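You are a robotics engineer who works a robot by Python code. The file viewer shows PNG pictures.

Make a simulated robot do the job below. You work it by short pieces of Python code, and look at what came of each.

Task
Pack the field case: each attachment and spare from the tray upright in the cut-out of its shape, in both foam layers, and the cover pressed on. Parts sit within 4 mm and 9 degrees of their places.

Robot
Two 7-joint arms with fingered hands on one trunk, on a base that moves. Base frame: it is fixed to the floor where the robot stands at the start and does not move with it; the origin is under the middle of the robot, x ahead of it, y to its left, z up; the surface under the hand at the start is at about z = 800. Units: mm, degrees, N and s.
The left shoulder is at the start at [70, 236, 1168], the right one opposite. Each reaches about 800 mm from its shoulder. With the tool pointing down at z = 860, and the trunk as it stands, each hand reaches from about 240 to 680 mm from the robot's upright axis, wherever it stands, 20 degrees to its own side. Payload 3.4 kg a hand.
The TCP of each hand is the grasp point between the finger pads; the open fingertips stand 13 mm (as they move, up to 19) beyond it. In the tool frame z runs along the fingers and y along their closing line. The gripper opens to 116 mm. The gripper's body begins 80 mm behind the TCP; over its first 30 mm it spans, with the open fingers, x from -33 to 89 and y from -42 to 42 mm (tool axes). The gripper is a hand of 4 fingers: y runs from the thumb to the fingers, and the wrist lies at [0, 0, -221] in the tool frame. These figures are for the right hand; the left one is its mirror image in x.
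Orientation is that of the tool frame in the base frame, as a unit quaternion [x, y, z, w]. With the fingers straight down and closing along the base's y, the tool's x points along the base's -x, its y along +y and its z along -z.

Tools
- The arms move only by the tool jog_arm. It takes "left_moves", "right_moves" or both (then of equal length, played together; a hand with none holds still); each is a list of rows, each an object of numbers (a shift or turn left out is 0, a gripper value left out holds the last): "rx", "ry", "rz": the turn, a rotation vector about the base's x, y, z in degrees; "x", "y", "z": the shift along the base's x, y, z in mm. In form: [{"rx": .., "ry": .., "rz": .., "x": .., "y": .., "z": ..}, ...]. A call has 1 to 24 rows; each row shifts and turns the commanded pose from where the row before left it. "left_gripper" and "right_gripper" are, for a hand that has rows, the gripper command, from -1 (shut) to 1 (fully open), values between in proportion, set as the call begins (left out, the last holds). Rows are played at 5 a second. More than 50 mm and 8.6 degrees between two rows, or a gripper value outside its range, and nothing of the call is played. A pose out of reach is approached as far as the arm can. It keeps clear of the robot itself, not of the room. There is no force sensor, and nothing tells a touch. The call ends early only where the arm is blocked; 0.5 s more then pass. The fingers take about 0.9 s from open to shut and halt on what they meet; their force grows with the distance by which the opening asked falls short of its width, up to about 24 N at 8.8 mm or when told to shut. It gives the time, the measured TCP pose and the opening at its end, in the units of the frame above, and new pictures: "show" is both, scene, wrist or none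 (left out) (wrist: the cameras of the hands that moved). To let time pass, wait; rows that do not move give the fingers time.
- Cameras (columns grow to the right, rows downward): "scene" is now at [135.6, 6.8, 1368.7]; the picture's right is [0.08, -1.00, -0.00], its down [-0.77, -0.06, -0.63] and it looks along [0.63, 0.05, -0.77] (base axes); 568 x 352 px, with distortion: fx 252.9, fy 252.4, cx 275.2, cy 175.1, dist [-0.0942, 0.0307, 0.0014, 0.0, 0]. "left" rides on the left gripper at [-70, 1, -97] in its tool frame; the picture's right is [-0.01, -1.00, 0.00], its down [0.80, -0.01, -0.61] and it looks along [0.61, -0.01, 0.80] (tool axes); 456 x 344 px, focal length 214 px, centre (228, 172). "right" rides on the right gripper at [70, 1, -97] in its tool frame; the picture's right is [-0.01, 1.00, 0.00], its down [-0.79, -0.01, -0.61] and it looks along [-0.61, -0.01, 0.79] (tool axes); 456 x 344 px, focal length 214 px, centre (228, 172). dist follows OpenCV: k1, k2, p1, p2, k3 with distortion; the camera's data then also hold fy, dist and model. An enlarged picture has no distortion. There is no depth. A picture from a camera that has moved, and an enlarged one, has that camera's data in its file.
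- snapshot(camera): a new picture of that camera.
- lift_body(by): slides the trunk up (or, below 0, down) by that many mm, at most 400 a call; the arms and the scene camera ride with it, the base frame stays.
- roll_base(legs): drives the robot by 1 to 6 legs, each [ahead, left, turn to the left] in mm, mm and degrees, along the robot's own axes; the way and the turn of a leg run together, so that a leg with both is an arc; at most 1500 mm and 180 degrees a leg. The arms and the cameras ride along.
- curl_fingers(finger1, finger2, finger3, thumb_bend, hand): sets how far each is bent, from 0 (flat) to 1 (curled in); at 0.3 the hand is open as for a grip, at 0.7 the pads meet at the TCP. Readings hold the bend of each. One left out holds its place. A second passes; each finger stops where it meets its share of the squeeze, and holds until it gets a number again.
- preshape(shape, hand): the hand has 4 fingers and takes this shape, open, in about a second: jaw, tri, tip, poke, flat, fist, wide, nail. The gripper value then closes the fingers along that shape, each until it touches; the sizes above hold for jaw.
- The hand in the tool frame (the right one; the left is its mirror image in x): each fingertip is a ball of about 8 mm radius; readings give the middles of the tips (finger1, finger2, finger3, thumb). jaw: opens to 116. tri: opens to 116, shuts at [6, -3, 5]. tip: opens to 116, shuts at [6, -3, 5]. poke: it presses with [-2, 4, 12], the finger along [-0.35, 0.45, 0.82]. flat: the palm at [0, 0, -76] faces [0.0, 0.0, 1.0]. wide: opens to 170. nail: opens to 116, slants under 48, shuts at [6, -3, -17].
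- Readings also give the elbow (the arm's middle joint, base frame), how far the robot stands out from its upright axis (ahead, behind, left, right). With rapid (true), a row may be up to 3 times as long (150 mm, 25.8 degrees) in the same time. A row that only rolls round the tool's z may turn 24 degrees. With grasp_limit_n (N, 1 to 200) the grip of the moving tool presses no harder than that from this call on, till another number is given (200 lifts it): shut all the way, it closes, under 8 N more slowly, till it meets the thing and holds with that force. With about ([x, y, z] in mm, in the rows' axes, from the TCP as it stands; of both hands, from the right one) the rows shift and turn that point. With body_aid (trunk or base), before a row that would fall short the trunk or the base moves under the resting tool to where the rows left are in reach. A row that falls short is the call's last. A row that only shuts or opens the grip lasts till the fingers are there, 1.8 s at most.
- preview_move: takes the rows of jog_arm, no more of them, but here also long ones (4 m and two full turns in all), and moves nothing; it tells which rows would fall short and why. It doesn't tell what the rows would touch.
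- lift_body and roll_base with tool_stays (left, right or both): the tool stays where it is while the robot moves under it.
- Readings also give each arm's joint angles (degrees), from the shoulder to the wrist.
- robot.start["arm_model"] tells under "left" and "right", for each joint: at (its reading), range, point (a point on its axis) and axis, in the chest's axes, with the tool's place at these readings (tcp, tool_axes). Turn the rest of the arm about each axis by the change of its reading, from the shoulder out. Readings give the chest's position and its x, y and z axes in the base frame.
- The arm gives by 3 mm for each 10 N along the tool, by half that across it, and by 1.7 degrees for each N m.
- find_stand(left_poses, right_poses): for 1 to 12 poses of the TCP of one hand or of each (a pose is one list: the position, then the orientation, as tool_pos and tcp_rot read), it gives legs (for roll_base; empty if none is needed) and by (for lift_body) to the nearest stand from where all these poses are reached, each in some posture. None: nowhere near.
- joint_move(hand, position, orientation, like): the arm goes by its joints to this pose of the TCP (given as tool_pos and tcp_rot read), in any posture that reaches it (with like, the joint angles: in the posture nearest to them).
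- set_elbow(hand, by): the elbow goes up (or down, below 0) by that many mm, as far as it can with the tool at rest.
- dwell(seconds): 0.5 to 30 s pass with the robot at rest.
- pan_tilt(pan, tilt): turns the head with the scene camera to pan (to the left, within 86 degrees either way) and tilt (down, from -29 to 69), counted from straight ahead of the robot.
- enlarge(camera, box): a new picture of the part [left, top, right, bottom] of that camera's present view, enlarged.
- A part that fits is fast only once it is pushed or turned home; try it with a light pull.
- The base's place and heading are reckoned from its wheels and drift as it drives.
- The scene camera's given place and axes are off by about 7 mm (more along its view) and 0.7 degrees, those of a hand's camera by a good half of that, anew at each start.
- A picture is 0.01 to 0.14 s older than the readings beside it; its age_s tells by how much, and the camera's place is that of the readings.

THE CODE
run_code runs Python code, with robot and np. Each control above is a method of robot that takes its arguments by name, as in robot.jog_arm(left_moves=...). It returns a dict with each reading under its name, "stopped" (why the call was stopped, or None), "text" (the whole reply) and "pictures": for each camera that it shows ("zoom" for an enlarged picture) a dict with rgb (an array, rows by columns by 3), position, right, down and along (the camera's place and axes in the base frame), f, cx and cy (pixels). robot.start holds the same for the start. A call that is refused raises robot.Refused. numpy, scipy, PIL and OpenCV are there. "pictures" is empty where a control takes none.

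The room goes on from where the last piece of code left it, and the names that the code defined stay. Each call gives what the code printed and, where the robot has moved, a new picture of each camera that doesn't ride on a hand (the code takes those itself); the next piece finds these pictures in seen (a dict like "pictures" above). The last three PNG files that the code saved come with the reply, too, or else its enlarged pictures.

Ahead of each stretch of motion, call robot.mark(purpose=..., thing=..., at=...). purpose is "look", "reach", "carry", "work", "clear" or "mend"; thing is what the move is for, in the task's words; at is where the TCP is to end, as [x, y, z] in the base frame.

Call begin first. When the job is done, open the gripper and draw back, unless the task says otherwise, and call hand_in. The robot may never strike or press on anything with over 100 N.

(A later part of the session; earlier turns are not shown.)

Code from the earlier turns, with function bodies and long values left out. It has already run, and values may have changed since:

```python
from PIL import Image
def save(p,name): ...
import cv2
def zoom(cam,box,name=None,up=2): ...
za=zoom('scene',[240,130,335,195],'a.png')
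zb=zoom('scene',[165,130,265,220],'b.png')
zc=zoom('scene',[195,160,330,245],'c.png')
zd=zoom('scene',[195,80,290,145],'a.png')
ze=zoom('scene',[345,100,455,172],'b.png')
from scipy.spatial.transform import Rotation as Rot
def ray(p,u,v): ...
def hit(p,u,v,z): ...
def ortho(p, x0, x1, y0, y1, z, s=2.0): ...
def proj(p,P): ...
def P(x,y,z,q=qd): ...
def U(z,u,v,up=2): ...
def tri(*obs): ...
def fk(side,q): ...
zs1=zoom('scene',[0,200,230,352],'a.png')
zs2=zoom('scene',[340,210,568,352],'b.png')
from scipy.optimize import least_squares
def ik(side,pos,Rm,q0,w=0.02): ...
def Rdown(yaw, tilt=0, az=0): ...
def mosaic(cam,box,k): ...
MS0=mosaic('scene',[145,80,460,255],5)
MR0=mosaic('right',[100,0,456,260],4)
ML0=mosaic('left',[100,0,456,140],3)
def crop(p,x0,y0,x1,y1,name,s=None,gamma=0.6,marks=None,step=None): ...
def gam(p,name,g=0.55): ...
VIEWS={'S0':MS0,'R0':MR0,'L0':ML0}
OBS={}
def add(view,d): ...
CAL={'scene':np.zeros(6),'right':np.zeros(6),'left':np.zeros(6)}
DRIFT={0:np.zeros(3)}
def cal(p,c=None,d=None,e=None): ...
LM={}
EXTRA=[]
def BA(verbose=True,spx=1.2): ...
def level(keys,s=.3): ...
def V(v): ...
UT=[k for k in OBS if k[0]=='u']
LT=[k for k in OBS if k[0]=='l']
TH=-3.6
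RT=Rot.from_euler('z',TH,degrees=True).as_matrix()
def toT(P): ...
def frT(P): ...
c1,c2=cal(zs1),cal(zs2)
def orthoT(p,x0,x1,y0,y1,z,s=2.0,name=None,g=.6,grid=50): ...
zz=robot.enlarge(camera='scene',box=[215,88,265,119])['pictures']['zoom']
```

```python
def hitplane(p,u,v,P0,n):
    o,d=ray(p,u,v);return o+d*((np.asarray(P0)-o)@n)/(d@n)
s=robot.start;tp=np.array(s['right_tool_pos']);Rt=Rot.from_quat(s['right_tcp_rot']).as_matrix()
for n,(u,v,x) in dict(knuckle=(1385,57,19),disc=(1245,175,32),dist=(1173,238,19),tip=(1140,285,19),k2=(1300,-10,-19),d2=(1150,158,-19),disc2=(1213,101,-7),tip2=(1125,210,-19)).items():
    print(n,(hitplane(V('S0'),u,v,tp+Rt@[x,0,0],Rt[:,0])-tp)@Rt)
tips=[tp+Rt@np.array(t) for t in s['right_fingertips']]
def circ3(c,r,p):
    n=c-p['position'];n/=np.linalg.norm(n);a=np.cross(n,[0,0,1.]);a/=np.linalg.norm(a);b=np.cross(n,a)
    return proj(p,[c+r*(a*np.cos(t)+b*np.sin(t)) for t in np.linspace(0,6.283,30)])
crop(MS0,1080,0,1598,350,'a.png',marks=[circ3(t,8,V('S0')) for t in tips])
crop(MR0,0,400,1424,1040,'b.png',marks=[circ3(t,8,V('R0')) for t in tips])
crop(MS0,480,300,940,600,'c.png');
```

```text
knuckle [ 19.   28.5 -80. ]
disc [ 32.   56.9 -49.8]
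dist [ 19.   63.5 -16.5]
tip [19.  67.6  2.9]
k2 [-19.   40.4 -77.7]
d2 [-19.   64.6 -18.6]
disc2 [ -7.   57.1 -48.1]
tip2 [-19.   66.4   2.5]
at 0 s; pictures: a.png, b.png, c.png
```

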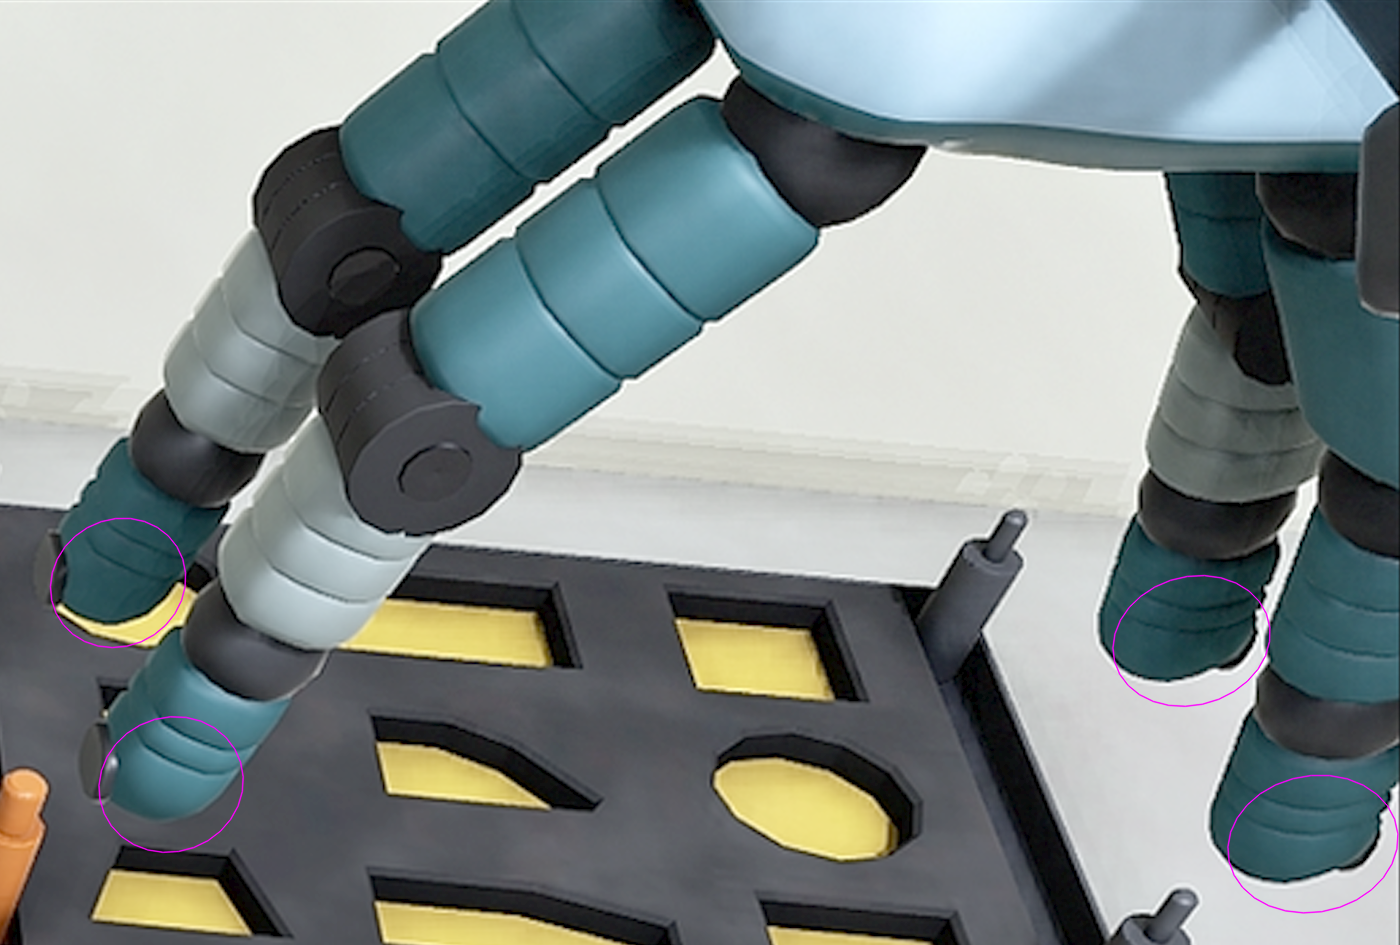

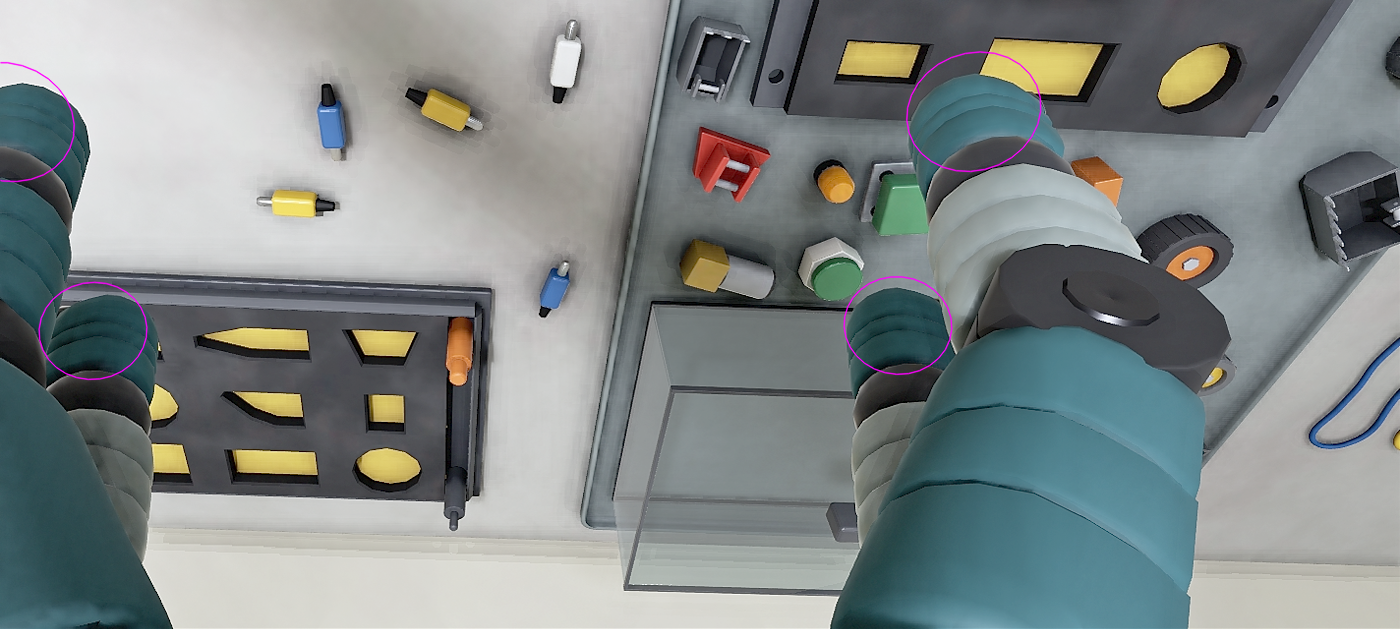

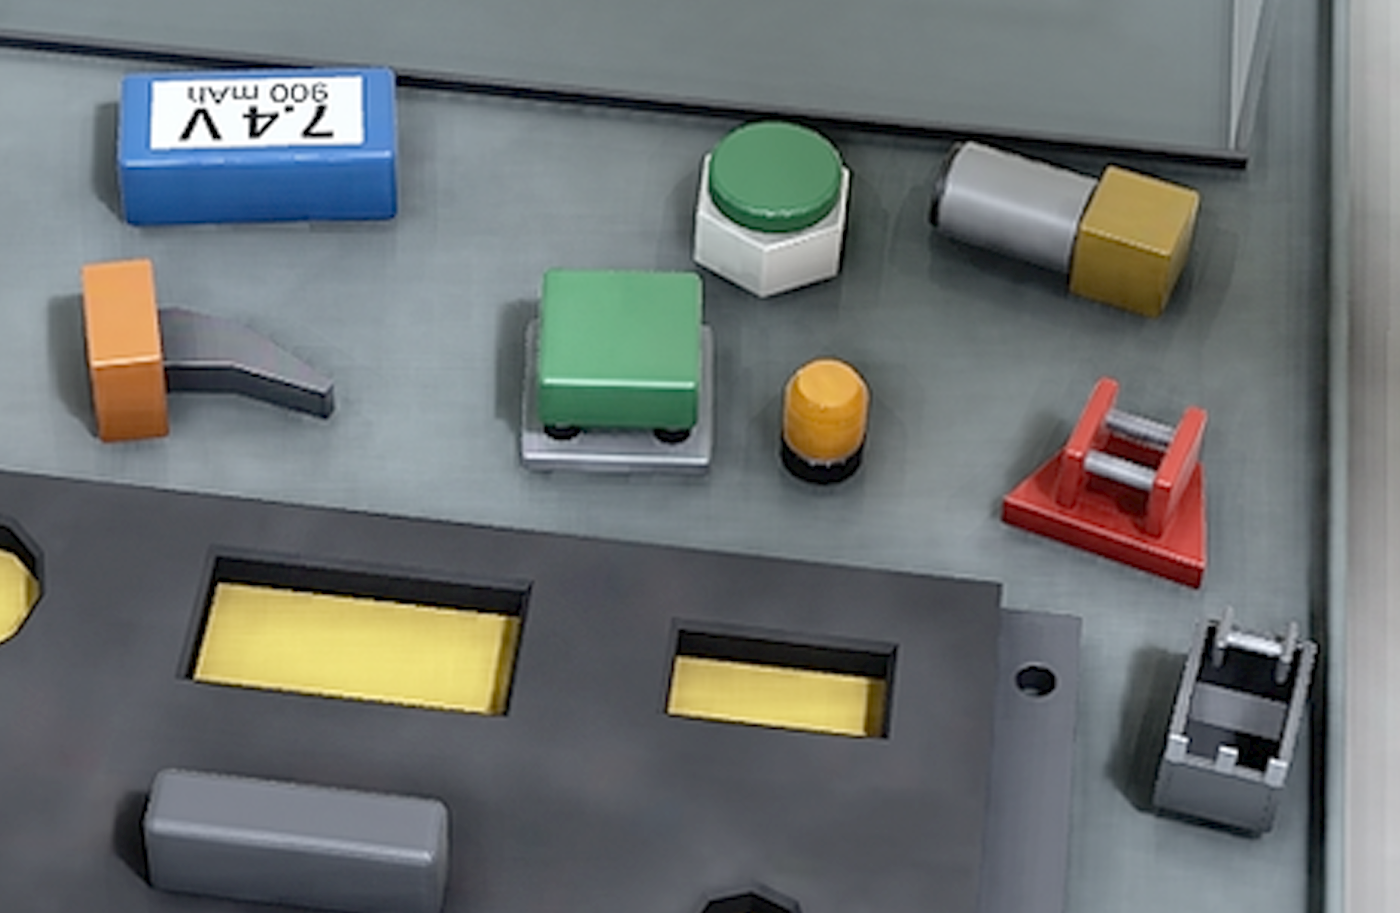

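```python
zb0=robot.enlarge(camera='scene',box=[180,240,380,352])['pictures']['zoom'];zb0.update(cam='scene',stand=0)
print('base front',[hit(*U(cal(zb0),540,622),z) for z in (220,260)])
def leg(dx,dy,dth):
    th=np.radians(dth)
    if abs(th)<1e-6: return [dx,dy,0.]
    M=np.array([[np.sin(th),-(1-np.cos(th))],[1-np.cos(th),np.sin(th)]])/th
    a,l=np.linalg.solve(M,[dx,dy]);return [float(a),float(l),float(dth)]
tg=frT([92,250,0]);print(tg,leg(tg[0],tg[1],TH))
ST=robot.start
def show(r,keys=('clock','right_tool_pos','right_tcp_rot','right_finger_gap','right_bend','right_fingertips','right_joint angles','right_elbow','robot x, y, heading','chest position','stopped')):
    for k in keys: print(k,r.get(k))
robot.mark(purpose='reach',thing='roller on the tray',at=[424,-79,832])
ST=robot.roll_base(legs=[leg(tg[0],tg[1],TH)]);show(ST);print(ST['chest axes'])
```

```text
base front [array([222.4,   8.7, 220. ]), array([219.4,   8.6, 260. ])]
[107.5 243.7   0. ] [99.82371285548251, 247.02748264323014, -3.6]
clock 2.3
right_tool_pos [558.3, 23.3, 1108.2]
right_tcp_rot [0.03, 1.0, -0.001, -0.001]
right_finger_gap 115.9
right_bend [0.3, 0.3, 0.3, 0.3]
right_fingertips [[18.8, 66.0, 5.1], [-19.2, 66.2, 5.0], [-19.3, -65.8, 5.5], [18.8, -65.6, 4.7]]
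right_joint angles [95.0, 43.5, -67.5, 97.0, -82.6, 115.3, 145.9]
right_elbow [365.7, -176.0, 1199.0]
robot x, y, heading [106.4, 245.0, -3.5]
chest position [109.4, 246.3, 1166.8]
stopped None
[[0.9982, -0.0599, -0.0034], [0.0599, 0.9982, -0.0008], [0.0035, 0.0006, 1.0]]
at 2 s; pictures: scene, 069_zoom.png
```

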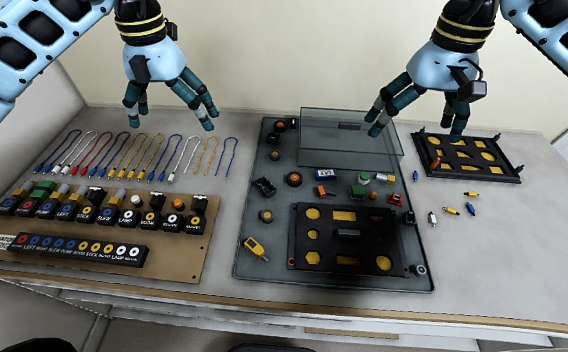

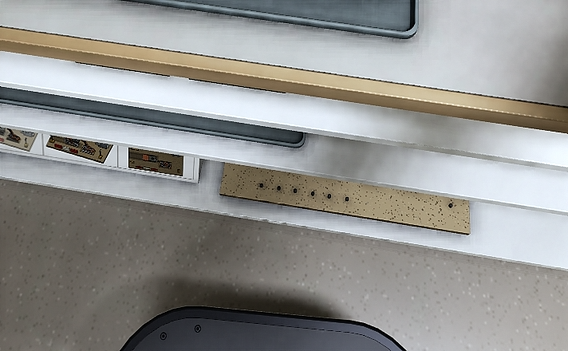

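```python
STAND=1;DRIFT[1]=np.zeros(3)
def shot(name,cam,box,k):
    p=mosaic(cam,box,k);p['cx']-=.5;p['cy']-=.5;p['stand']=STAND
    p['tcp']=np.array(ST['right_tool_pos']);p['rot']=np.array(ST['right_tcp_rot']);p['tips']=np.array(ST['right_fingertips'])
    PICS[name]=p;return p
PICS={}
S1=shot('S1','scene',[228,100,530,297],5);R1=shot('R1','right',[80,0,456,250],4)
gam(S1,'a.png');gam(R1,'b.png')
```

```text
at 2 s; pictures: a.png, b.png
```

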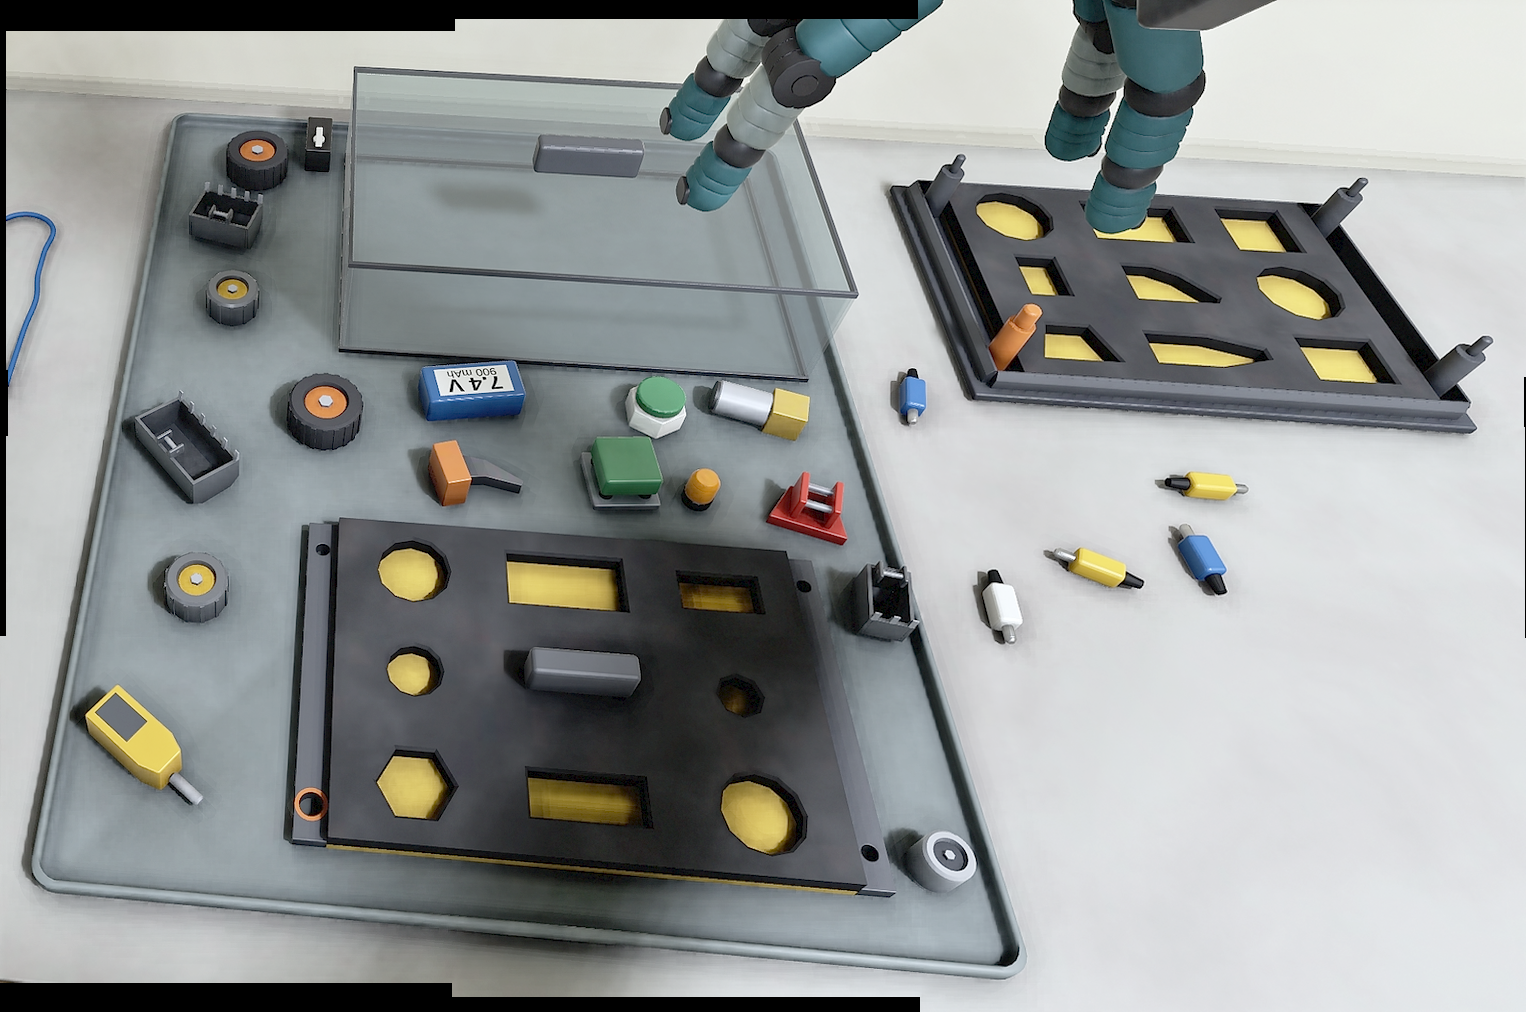

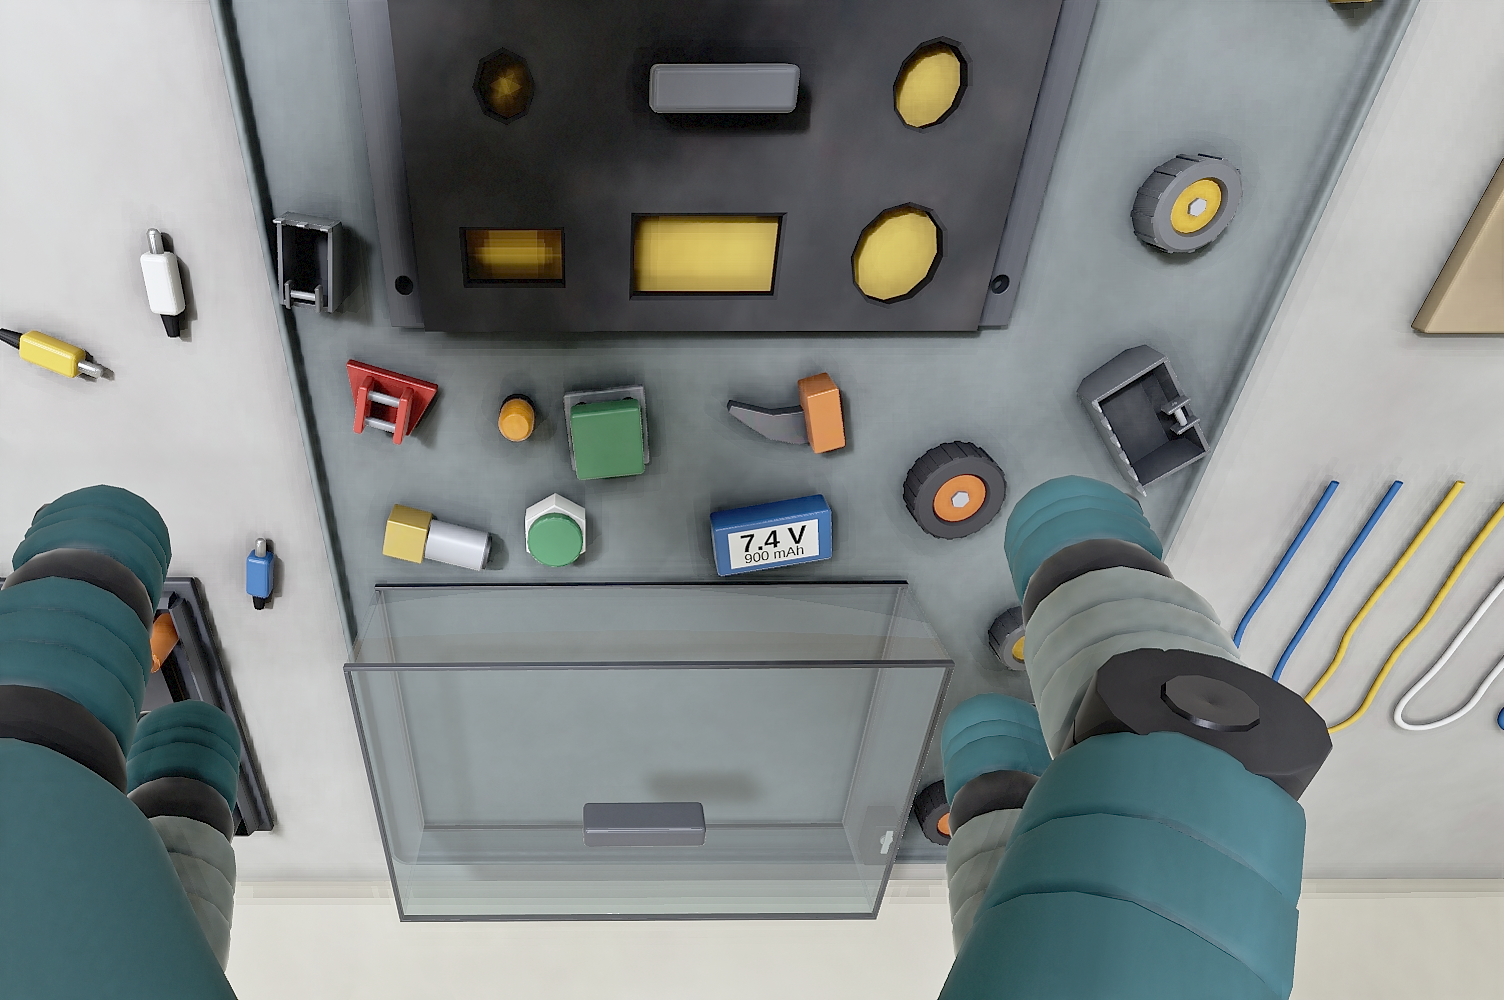

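```python
VIEWS['S1']=S1;VIEWS['R1']=R1
add('S1',dict(roller=(949,855),hFR=(870,853),hBR=(804,586),hBL=(322.5,549.5),hFL=(311,803),uFR=(864,884),uBR=(786,551),uBL=(339,518),uFL=(327,837),umFL=(527,817),umFR=(653,828),umBR=(647,777),umBL=(526,766),
 unFL=(682,608),unFR=(765,614),unBR=(759,577),unBL=(676,569),ubFL=(507,603),ubFR=(630,612),ubBR=(623,561),ubBL=(506,553),wheelA=(326,401),wheelB=(257,150),sw1=(232,289),sw2=(196,579),hexlid=(660,394),
 cvbFR=(807,379),cvtFR=(858,295),cvbFL=(339,350),cvtFL=(349,263),cvtBL=(354,67),caseFL=(973,394),caseFR=(1477,427),pinFL=(1032,309),pinBL=(962,157),pinFR=(1488,339),pinBR=(1363,181),
 ltFL=(1047,358),ltFR=(1120,362),ltBL=(1041,325),ltBR=(1089,327),lhFL=(1157,364),lhBL=(1141,331),lrFL=(1139,299),lrBL=(1122,266),plugY=(1247,490),plugW1=(1012,641),plugW2=(994,570),hs1=(95,709),hs2=(117,697),hs3=(147,723),hs4=(125,738)))
add('R1',dict(hBR=(404,285),hBL=(999,284.5),uBR=(426,331),uBL=(978,331),unFL=(566,228),unFR=(460,227),unBR=(464,287),unBL=(564,287),ubFL=(786,213),ubFR=(631,213),ubBR=(630,296),ubBL=(773,296),
 sw2=(1197,207),wheelA=(961,499),hexlid=(555,542),cvbFR=(375,584),cvbFL=(907,582),cvtFR=(344,664),cvtFL=(953,661),cvtBR=(401,921),cvtBL=(877,918),plugW1=(154,229),plugW2=(173,337)))
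BA()
for k,v in LM.items(): print(k,toT(v),end='; ')
crop(S1,400,340,940,660,'a.png');crop(R1,260,190,870,600,'b.png');
```

```text
scene [ 3.88  0.92  0.52 -0.2   0.12  0.04] sd [2.11 2.3  3.26 0.15 0.15 0.16]
right [ 1.03  0.02 -3.82  0.02  0.28  0.07] sd [2.21 1.88 2.31 0.16 0.15 0.16]
left [-0.28 -1.45  0.33  0.04 -0.06  0.03] sd [2.19 2.17 2.23 0.23 0.19 0.19]
{1: array([-0.37, -4.41,  0.23]), 0: array([0., 0., 0.])}
S0 rms 1.24 e [-0.07  0.04 -0.1  -0.03  0.01 -0.  ] [('ubBL', np.float64(3.7))]
R0 rms 1.17 e [-0.07  0.08  0.01 -0.05 -0.01 -0.01] [('caseFL', np.float64(2.7)), ('lhBL', np.float64(2.7))]
L0 rms 0.87 e [-0.01 -0.04  0.    0.   -0.    0.  ] []
S1 rms 1.10 e [ 0.11 -0.03  0.1   0.02 -0.    0.01] []
R1 rms 1.07 e [ 0.1  -0.08 -0.05  0.05  0.02  0.01] [('unFL', np.float64(2.8))]
roller [428.1 -52.2 825.3]; hFR [429.8 -22.4 814.7]; hBR [568.7 -22.3 814.7]; hBL [568.8 232.1 814.7]; hFL [430.1 232.4 814.7]; uFR [413.6 -14.1 820.6]; uBR [585.6 -13.8 821.1]; uBL [585.9 224.6 820.9]; uFL [413.4 223.7 820.9]; umFL [430.  133.  820.7]; umFR [430.1  77.  821.1]; umBR [453.9  76.8 821.4]; umBL [453.4 132.8 821. ]; unFL [546.   46.1 820.8]; unFR [546.1   4.2 821. ]; unBR [567.8   4.1 821.2]; unBL [568.   46.  820.6]; ubFL [541.1 135.5 820.8]; ubFR [541.1  73.6 821. ]; ubBL [571.9 134.7 820.6]; wheelA [661.8 235.  827.2]; hexlid [684.9  39.6 825.8]; cvbFR [719.7 -58.8 808.3]; cvtFR [720.2 -59.5 881.4]; cvtBR [910.1 -58.  882.2]; caseFL [ 717.2 -156.6  805.8]; pinFL [ 743.5 -174.5  856.7]; pinBL [ 881.4 -174.6  856.4]; ltFL [ 740.3 -200.8  818.8]; ltFR [ 741.9 -246.3  818.5]; ltBL [ 769.3 -208.3  818.6]; ltBR [ 769.9 -236.4  818.7]; lhFL [ 741.9 -265.8  818.8]; lhBL [ 768.5 -268.   818.6]; lrFL [ 797.4 -275.9  819. ]; lrBL [ 827.2 -277.1  818.9]; hs1 [459.7 336.8 831.2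]; hs2 [469.6 329.2 826.9]; hs3 [456.9 312.6 827.3]; hs4 [446.5 320.5 831.1]; plugY [ 659.4 -290.5  807.6]; plugW1 [ 548.5 -125.4  808. ]; plugW2 [ 590.9 -129.1  809.3]; ubBR [571.9  73.6 821.1]; wheelB [885.9 291.5 825. ]; sw1 [748.9 297.  825.7]; sw2 [538.5 297.4 825.3]; pinFR [ 742.9 -428.9  855.8]; pinBR [ 883.  -429.6  854.2]; cvbFL [718.8 227.6 807.6]; cvtFL [718.  226.8 883.4]; cvtBL [907.1 228.7 883. ]; caseFR [ 717.3 -445.6  808.4];
at 2 s; pictures: a.png, b.png
```

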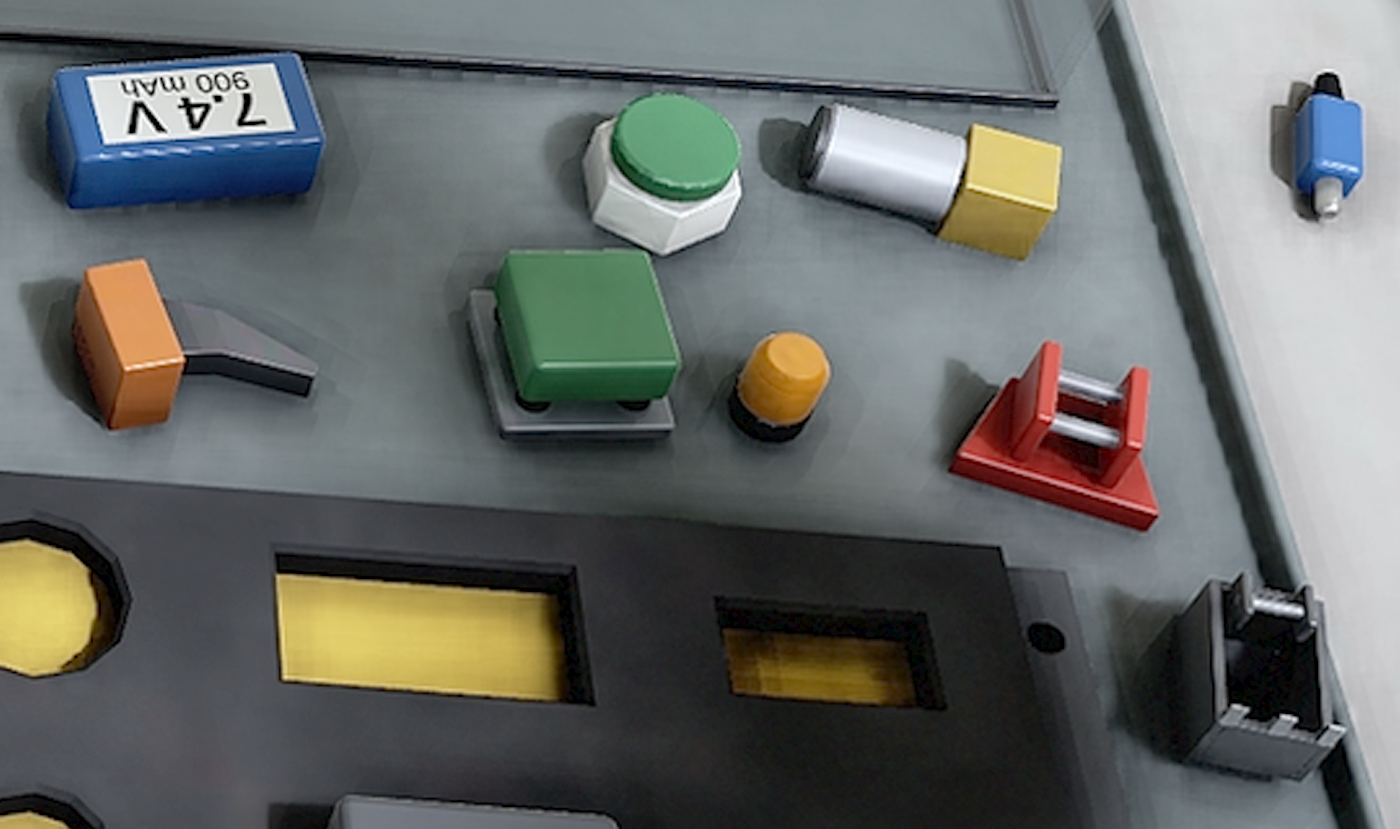

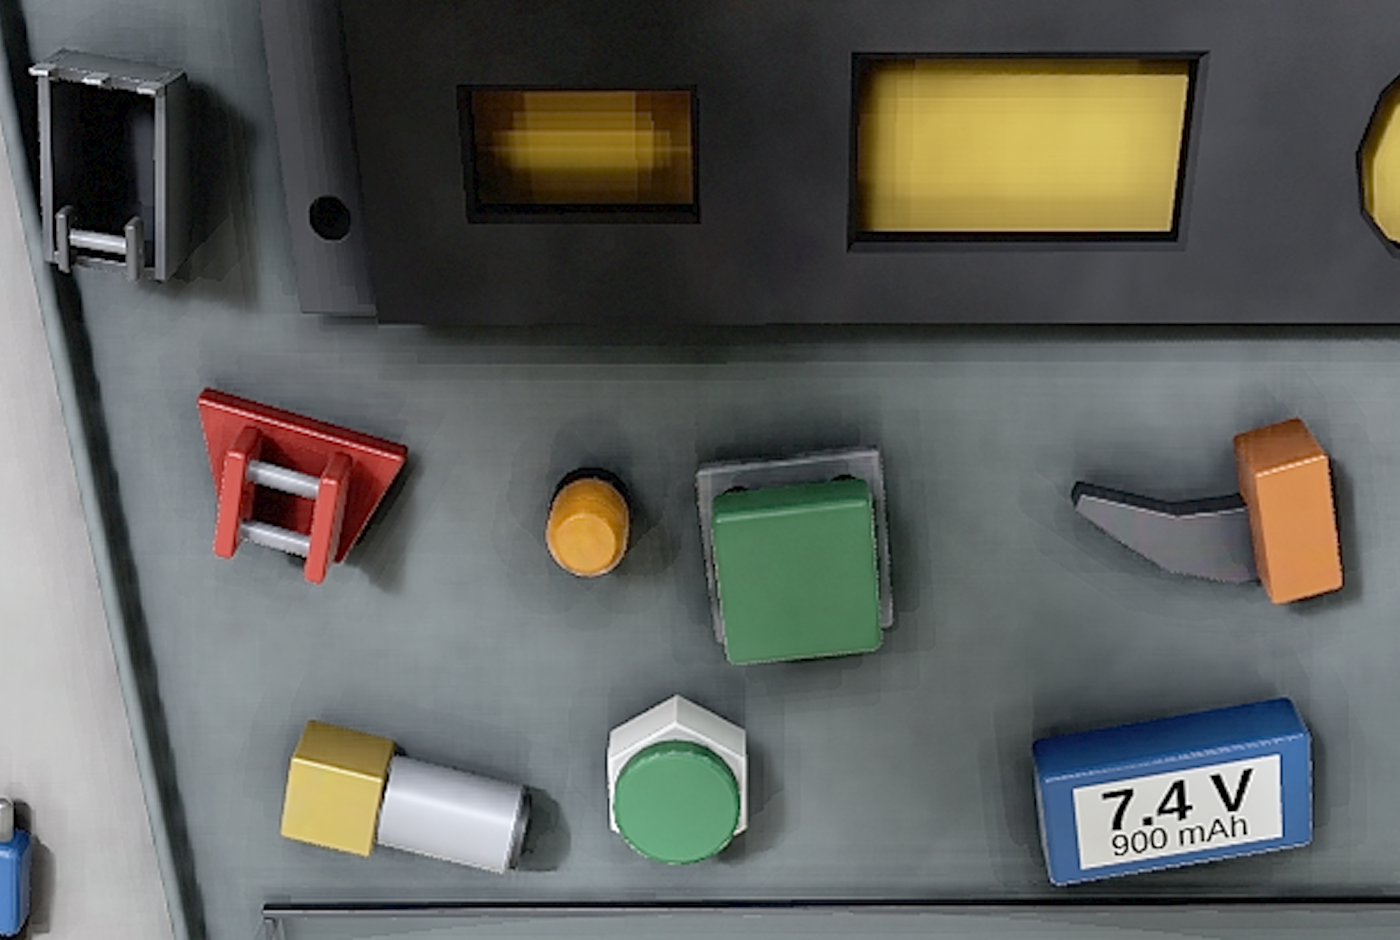

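```python
def C(v,x0,y0,s): return lambda u,w:(V(v),x0+u/s,y0+w/s)
a=C('S1',400,340,1400/540);b=C('R1',260,190,min(1400/610,1000/410));c=C('S0',480,300,1400/460)
PT={}
def t3(n,*o):
    X,e=tri(*o);PT[n]=toT(X);print(n,toT(X),e)
for n,pa,pb,pc in [('batFL',(74,152),(1309,729),(119,158)),('batFR',(326,139),(1036,780),(397,148)),('batBR',(299,53),(1052,884),(393,69)),('batBL',(52,69),(1311,842),(123,72)),('batbFL',(70,208),(1291,698),(125,225)),('batbFR',(309,193),(1034,741),(397,218)),
('motFL',(966,193),(384,777),(1082,229)),('motFR',(1057,211),(291,759),(1176,252)),('motBR',(1061,146),(281,837),(1200,192)),('motBL',(973,124),(369,855),(1109,166)),('motbFR',(1025,261),(310,720),(1160,315)),('motEndTop',(820,122),(515,835),(950,165)),
('hexb',(663,255),(678,695),(764,296)),('hext',(672,226),(678,726),(764,260)),('beacon',(793,352),(586,541),(827,381)),
('cFL',(531,364),(872,508),(541,380)),('cFR',(681,362),(714,523),(701,384)),('cBR',(648,251),(729,665),(700,272)),('cBL',(508,251),(882,651),(544,270)),('cpFL',(501,425),(879,449),(523,460)),('cpFR',(676,422),(697,468),(711,464)),
('rFL',(123,368),(1328,456),(90,364)),('rFR',(185,360),(1255,475),(161,360)),('rBR',(145,259),(1274,604),(150,260)),('rBL',(86,268),(1342,588),(82,264)),('rtip',(313,378),(1079,496),(326,398)),
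('redFL',(955,454),(407,452),(1003,498)),('redFR',(1158,514),(198,399),(1205,565)),('eBL',(1051,343),(314,581),(1108,380)),('eBR',(1140,368),(224,556),(1196,409)),('eFL',(1044,418),(329,480),(1072,452)),('eFR',(1133,447),(238,453),(1163,483)),
('nFL',(1222,728),(163,96),(1169,757)),('nFR',(1334,748),(37,80),(1283,780)),('nBL',(1212,580),(165,281),(1207,621)),('nBR',(1320,601),(46,262),(1317,642))]:
    t3(n,a(*pa),b(*pb),c(*pc))
t3('handleBL',(V('S1'),532,648),(V('R1'),798,112),(V('S0'),531,554))
t3('handleBR',(V('S1'),637,655),(V('R1'),650,112),(V('S0'),626,563))
t3('floor ubBL',(V('S1'),508,562),(V('S0'),550,492))
t3('floor lhBL',(V('S1'),1147,341),(V('S0'),1220,333))
t3('servo horn',(V('S1'),319,135),(V('S0'),489,127),(V('R1'),887,841))
orthoT(V('R1'),520,740,-90,350,824,3.2,'a.png',grid=20)
orthoT(V('S1'),700,940,-450,-140,818.7,4,'b.png',grid=20);
```

```text
batFL [667.8 174.3 826.6] [1.3 1.6 0.4]
batFR [679.  117.6 825.8] [0.7 1.  1. ]
batBR [704.3 122.7 825.2] [0.1 0.2 0.3]
batBL [694.6 179.3 825. ] [0.4 0.6 0.5]
batbFL [667.6 174.  807.9] [0.3 0.3 0.5]
batbFR [678.6 118.4 806.5] [0.3 0.1 0.3]
motFL [678.  -23.9 824.1] [0.9 0.3 0.6]
motFR [673.8 -43.  824.6] [0.6 0.1 0.6]
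motBR [692.4 -47.7 824.7] [0.2 0.4 0.2]
motBL [696.5 -28.7 825.4] [0.2 0.4 0.2]
motbFR [673.1 -42.2 806.8] [0.5 0.  0.5]
motEndTop [694.1   4.2 823.4] [1.6 1.6 0.2]
hexb [667.7  39.3 806.1] [0.2 0.  0.2]
hext [670.7  39.5 813.9] [0.8 0.6 0.4]
beacon [625.2  23.5 829.1] [0.7 0.7 0.1]
cFL [618.9  79.2 827.3] [0.1 0.1 0.2]
cFR [621.2  48.  828.7] [0.1 0.2 0.2]
cBR [650.4  51.2 829.3] [0.3 0.3 0.3]
cBL [647.2  82.1 829.4] [0.4 0.3 0.5]
cpFL [613.5  81.8 809.9] [1.  0.7 0.4]
cpFR [616.6  44.7 811.5] [0.9 0.4 0.5]
rFL [607.9 166.4 830.4] [0.1 0.2 0.3]
rFR [611.7 153.1 829.5] [0.1 0.2 0.2]
rBR [637.5 160.8 829.9] [0.1 0.2 0.2]
rBL [633.9 173.7 830.4] [0.2 0.2 0.3]
rtip [621.6 122.5 812.5] [0.2 0.4 0.5]
redFL [612.3 -12.7 814.6] [0.6 0.5 0.4]
redFR [601.9 -52.7 813.5] [0.4 0.3 0.3]
eBL [632.3 -31.  830.1] [0.3 0.5 0.3]
eBR [627.1 -48.1 830.3] [0.2 0.4 0.2]
eFL [611.9 -25.  830.9] [0.3 0.6 0.4]
eFR [607.  -42.3 830. ] [0.4 0.2 0.3]
nFL [546.2 -46.9 824.5] [1.3 0.7 0.8]
nFR [543.5 -67.7 825. ] [1.3 1.  1. ]
nBL [576.7 -51.6 827.8] [0.1 0.2 0.2]
nBR [573.1 -71.7 829.2] [0.4 0.3 0.4]
handleBL [505.4 130.7 841.6] [0.9 0.8 0.6]
handleBR [506.1  79.3 841.5] [0.3 1.  0.7]
floor ubBL [565.7 134.2 819.8] [0.5 0.5]
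floor lhBL [ 764.5 -271.8  814. ] [0.5 0.5]
servo horn [901.2 248.8 827.4] [1.  1.3 0.8]
at 2 s; pictures: a.png, b.png
```

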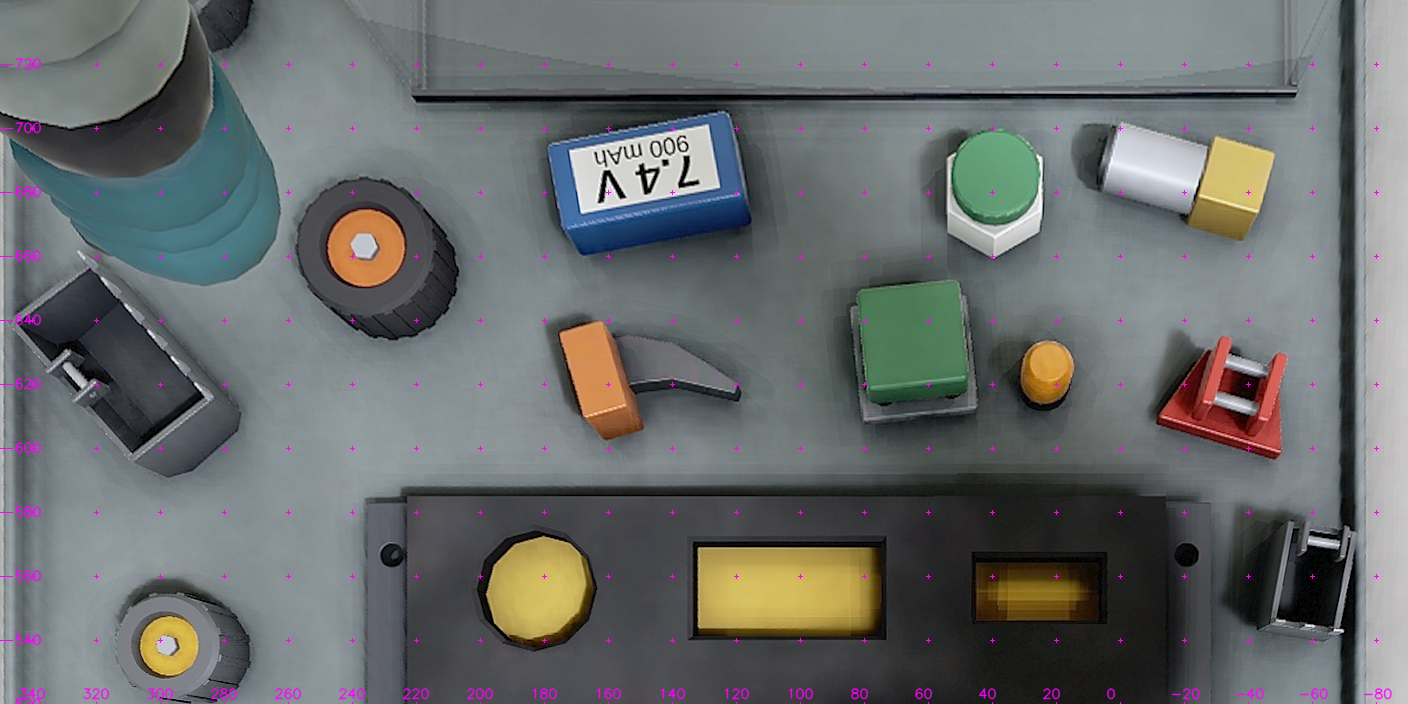

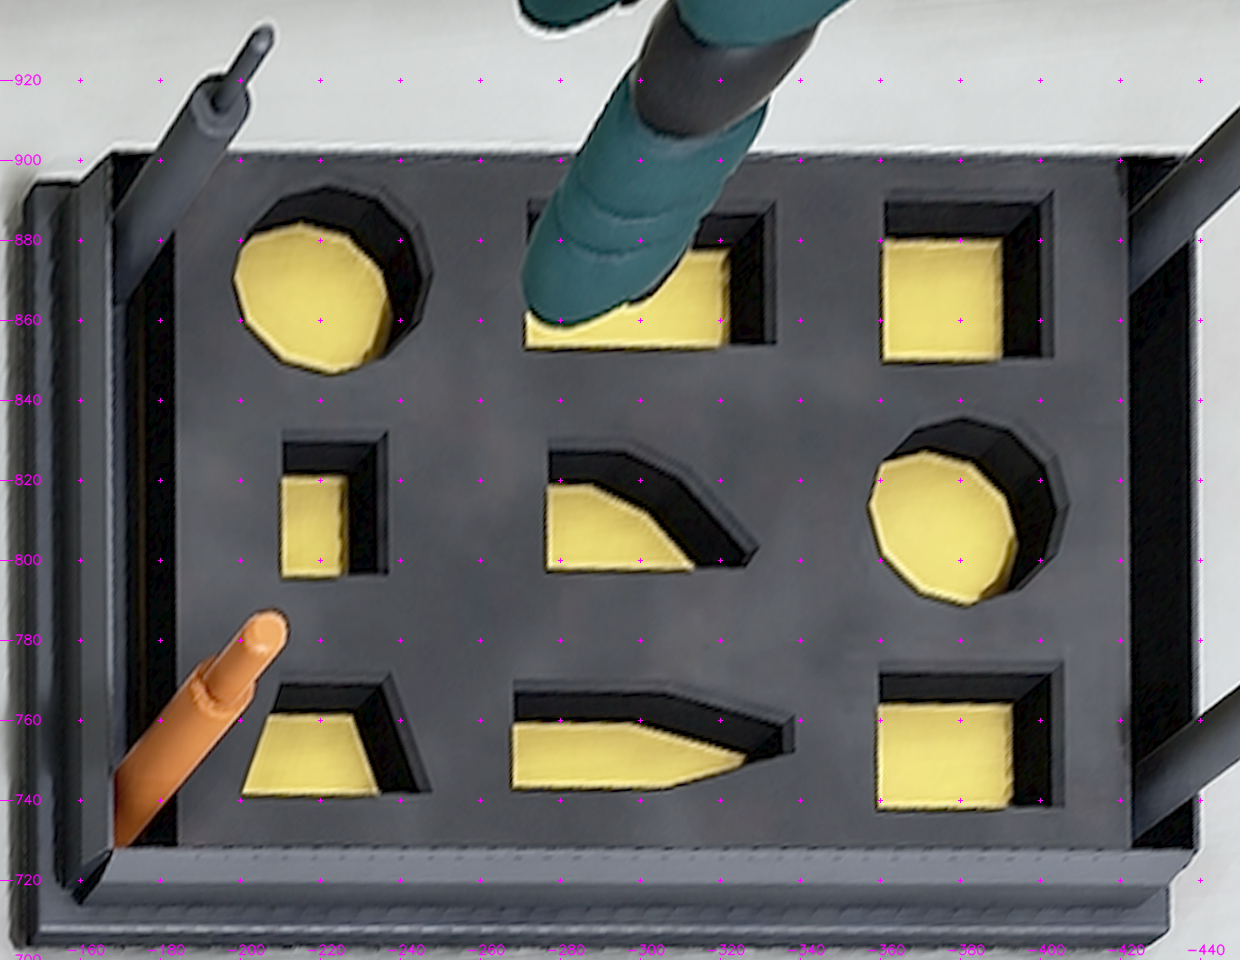

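```python
def w2r(Pw):
    d=DRIFT[STAND];Rz=Rot.from_euler('z',d[2],degrees=True).as_matrix();return Rz.T@(np.asarray(Pw,float)-np.r_[d[:2],0])
def r2w(Pr):
    d=DRIFT[STAND];Rz=Rot.from_euler('z',d[2],degrees=True).as_matrix();return Rz@np.asarray(Pr,float)+np.r_[d[:2],0]
def RzT(): return Rot.from_euler('z',TH-DRIFT[STAND][2],degrees=True).as_matrix()  # table axes -> reading axes
def T2r(P): return w2r(frT(np.asarray(P,float)))
def r2T(P): return toT(r2w(P))
def curT(st=None):
    st=st or ST
    return r2T(st['right_tool_pos']),RzT().T@Rot.from_quat(st['right_tcp_rot']).as_matrix()
def tipsT(st=None):
    st=st or ST;p,Rm=curT(st);return np.array([p+Rm@np.array(t) for t in st['right_fingertips']])
def state():
    p,Rm=curT();print('t',ST['clock'],'tcp',p,'az %.1f'%np.degrees(np.arctan2(Rm[1,0],Rm[0,0])),'zaxis',np.round(np.degrees(Rm[:2,2]),1),'gap',ST['right_finger_gap'],'bend',ST['right_bend'],'stopped',ST['stopped'])
    print(' tips tool',ST['right_fingertips'],'q',ST['right_joint angles'])
def curl(**k):
    global ST
    ST=robot.curl_fingers(hand='right',**k);state()
robot.mark(purpose='reach',thing='roller on the tray',at=T2r([428,-71,830]).tolist())
curl(finger1=0.05,thumb_bend=0.05,finger2=0.575,finger3=0.575)
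print(ST['text'])
zoom('right',[0,0,456,344],'a.png');zf=zoom('scene',[330,0,510,150],'b.png')
```

```text
t 4.5 tcp [ 554.    55.  1108.1] az -179.7 zaxis [-0.1 -0. ] gap 160.6 bend [0.06, 0.57, 0.57, 0.07] stopped None
 tips tool [[19.6, 88.1, -8.3], [-19.1, 26.5, 4.8], [-18.2, -27.0, 5.0], [18.2, -88.0, -8.0]] q [95.1, 43.6, -67.4, 97.2, -82.5, 115.3, 146.0]
clock: 4.5
left_tool_pos: [585.4, 424.6, 1096.2]
left_tcp_rot: [0.03, 1.0, 0.0, -0.001]
left_finger_gap: 115.9
left_shape: jaw
left_bend: [0.3, 0.3, 0.3, 0.3]
left_fingertips: [[-19.0, 66.4, 5.4], [19.0, 65.8, 5.1], [19.3, -66.7, 4.9], [-19.0, -65.9, 5.0]]
left_joint angles: [92.3, 45.2, -65.9, 97.5, -84.7, 115.2, -36.2]
left_elbow: [411.9, 640.1, 1188.1]
right_tool_pos: [556.8, 22.3, 1108.1]
right_tcp_rot: [0.031, 1.0, 0.0, -0.001]
right_finger_gap: 160.6
right_shape: fingers
right_bend: [0.06, 0.57, 0.57, 0.07]
right_fingertips: [[19.6, 88.1, -8.3], [-19.1, 26.5, 4.8], [-18.2, -27.0, 5.0], [18.2, -88.0, -8.0]]
right_joint angles: [95.1, 43.6, -67.4, 97.2, -82.5, 115.3, 146.0]
right_elbow: [365.7, -176.0, 1199.0]
trunk travel left (down, up): [-675.0, 265.0]
robot x, y, heading: [106.4, 245.0, -3.5]
stands out: [564.0, 263.0, 486.0, 479.0]
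chest position: [109.1, 244.5, 1167.4]
chest axes: [[0.9982, -0.0601, -0.003], [0.0601, 0.9982, 0.0], [0.003, -0.0001, 1.0]]
head pan, tilt: [4.7, 50.4]
at 5 s; pictures: scene, a.png, b.png
```

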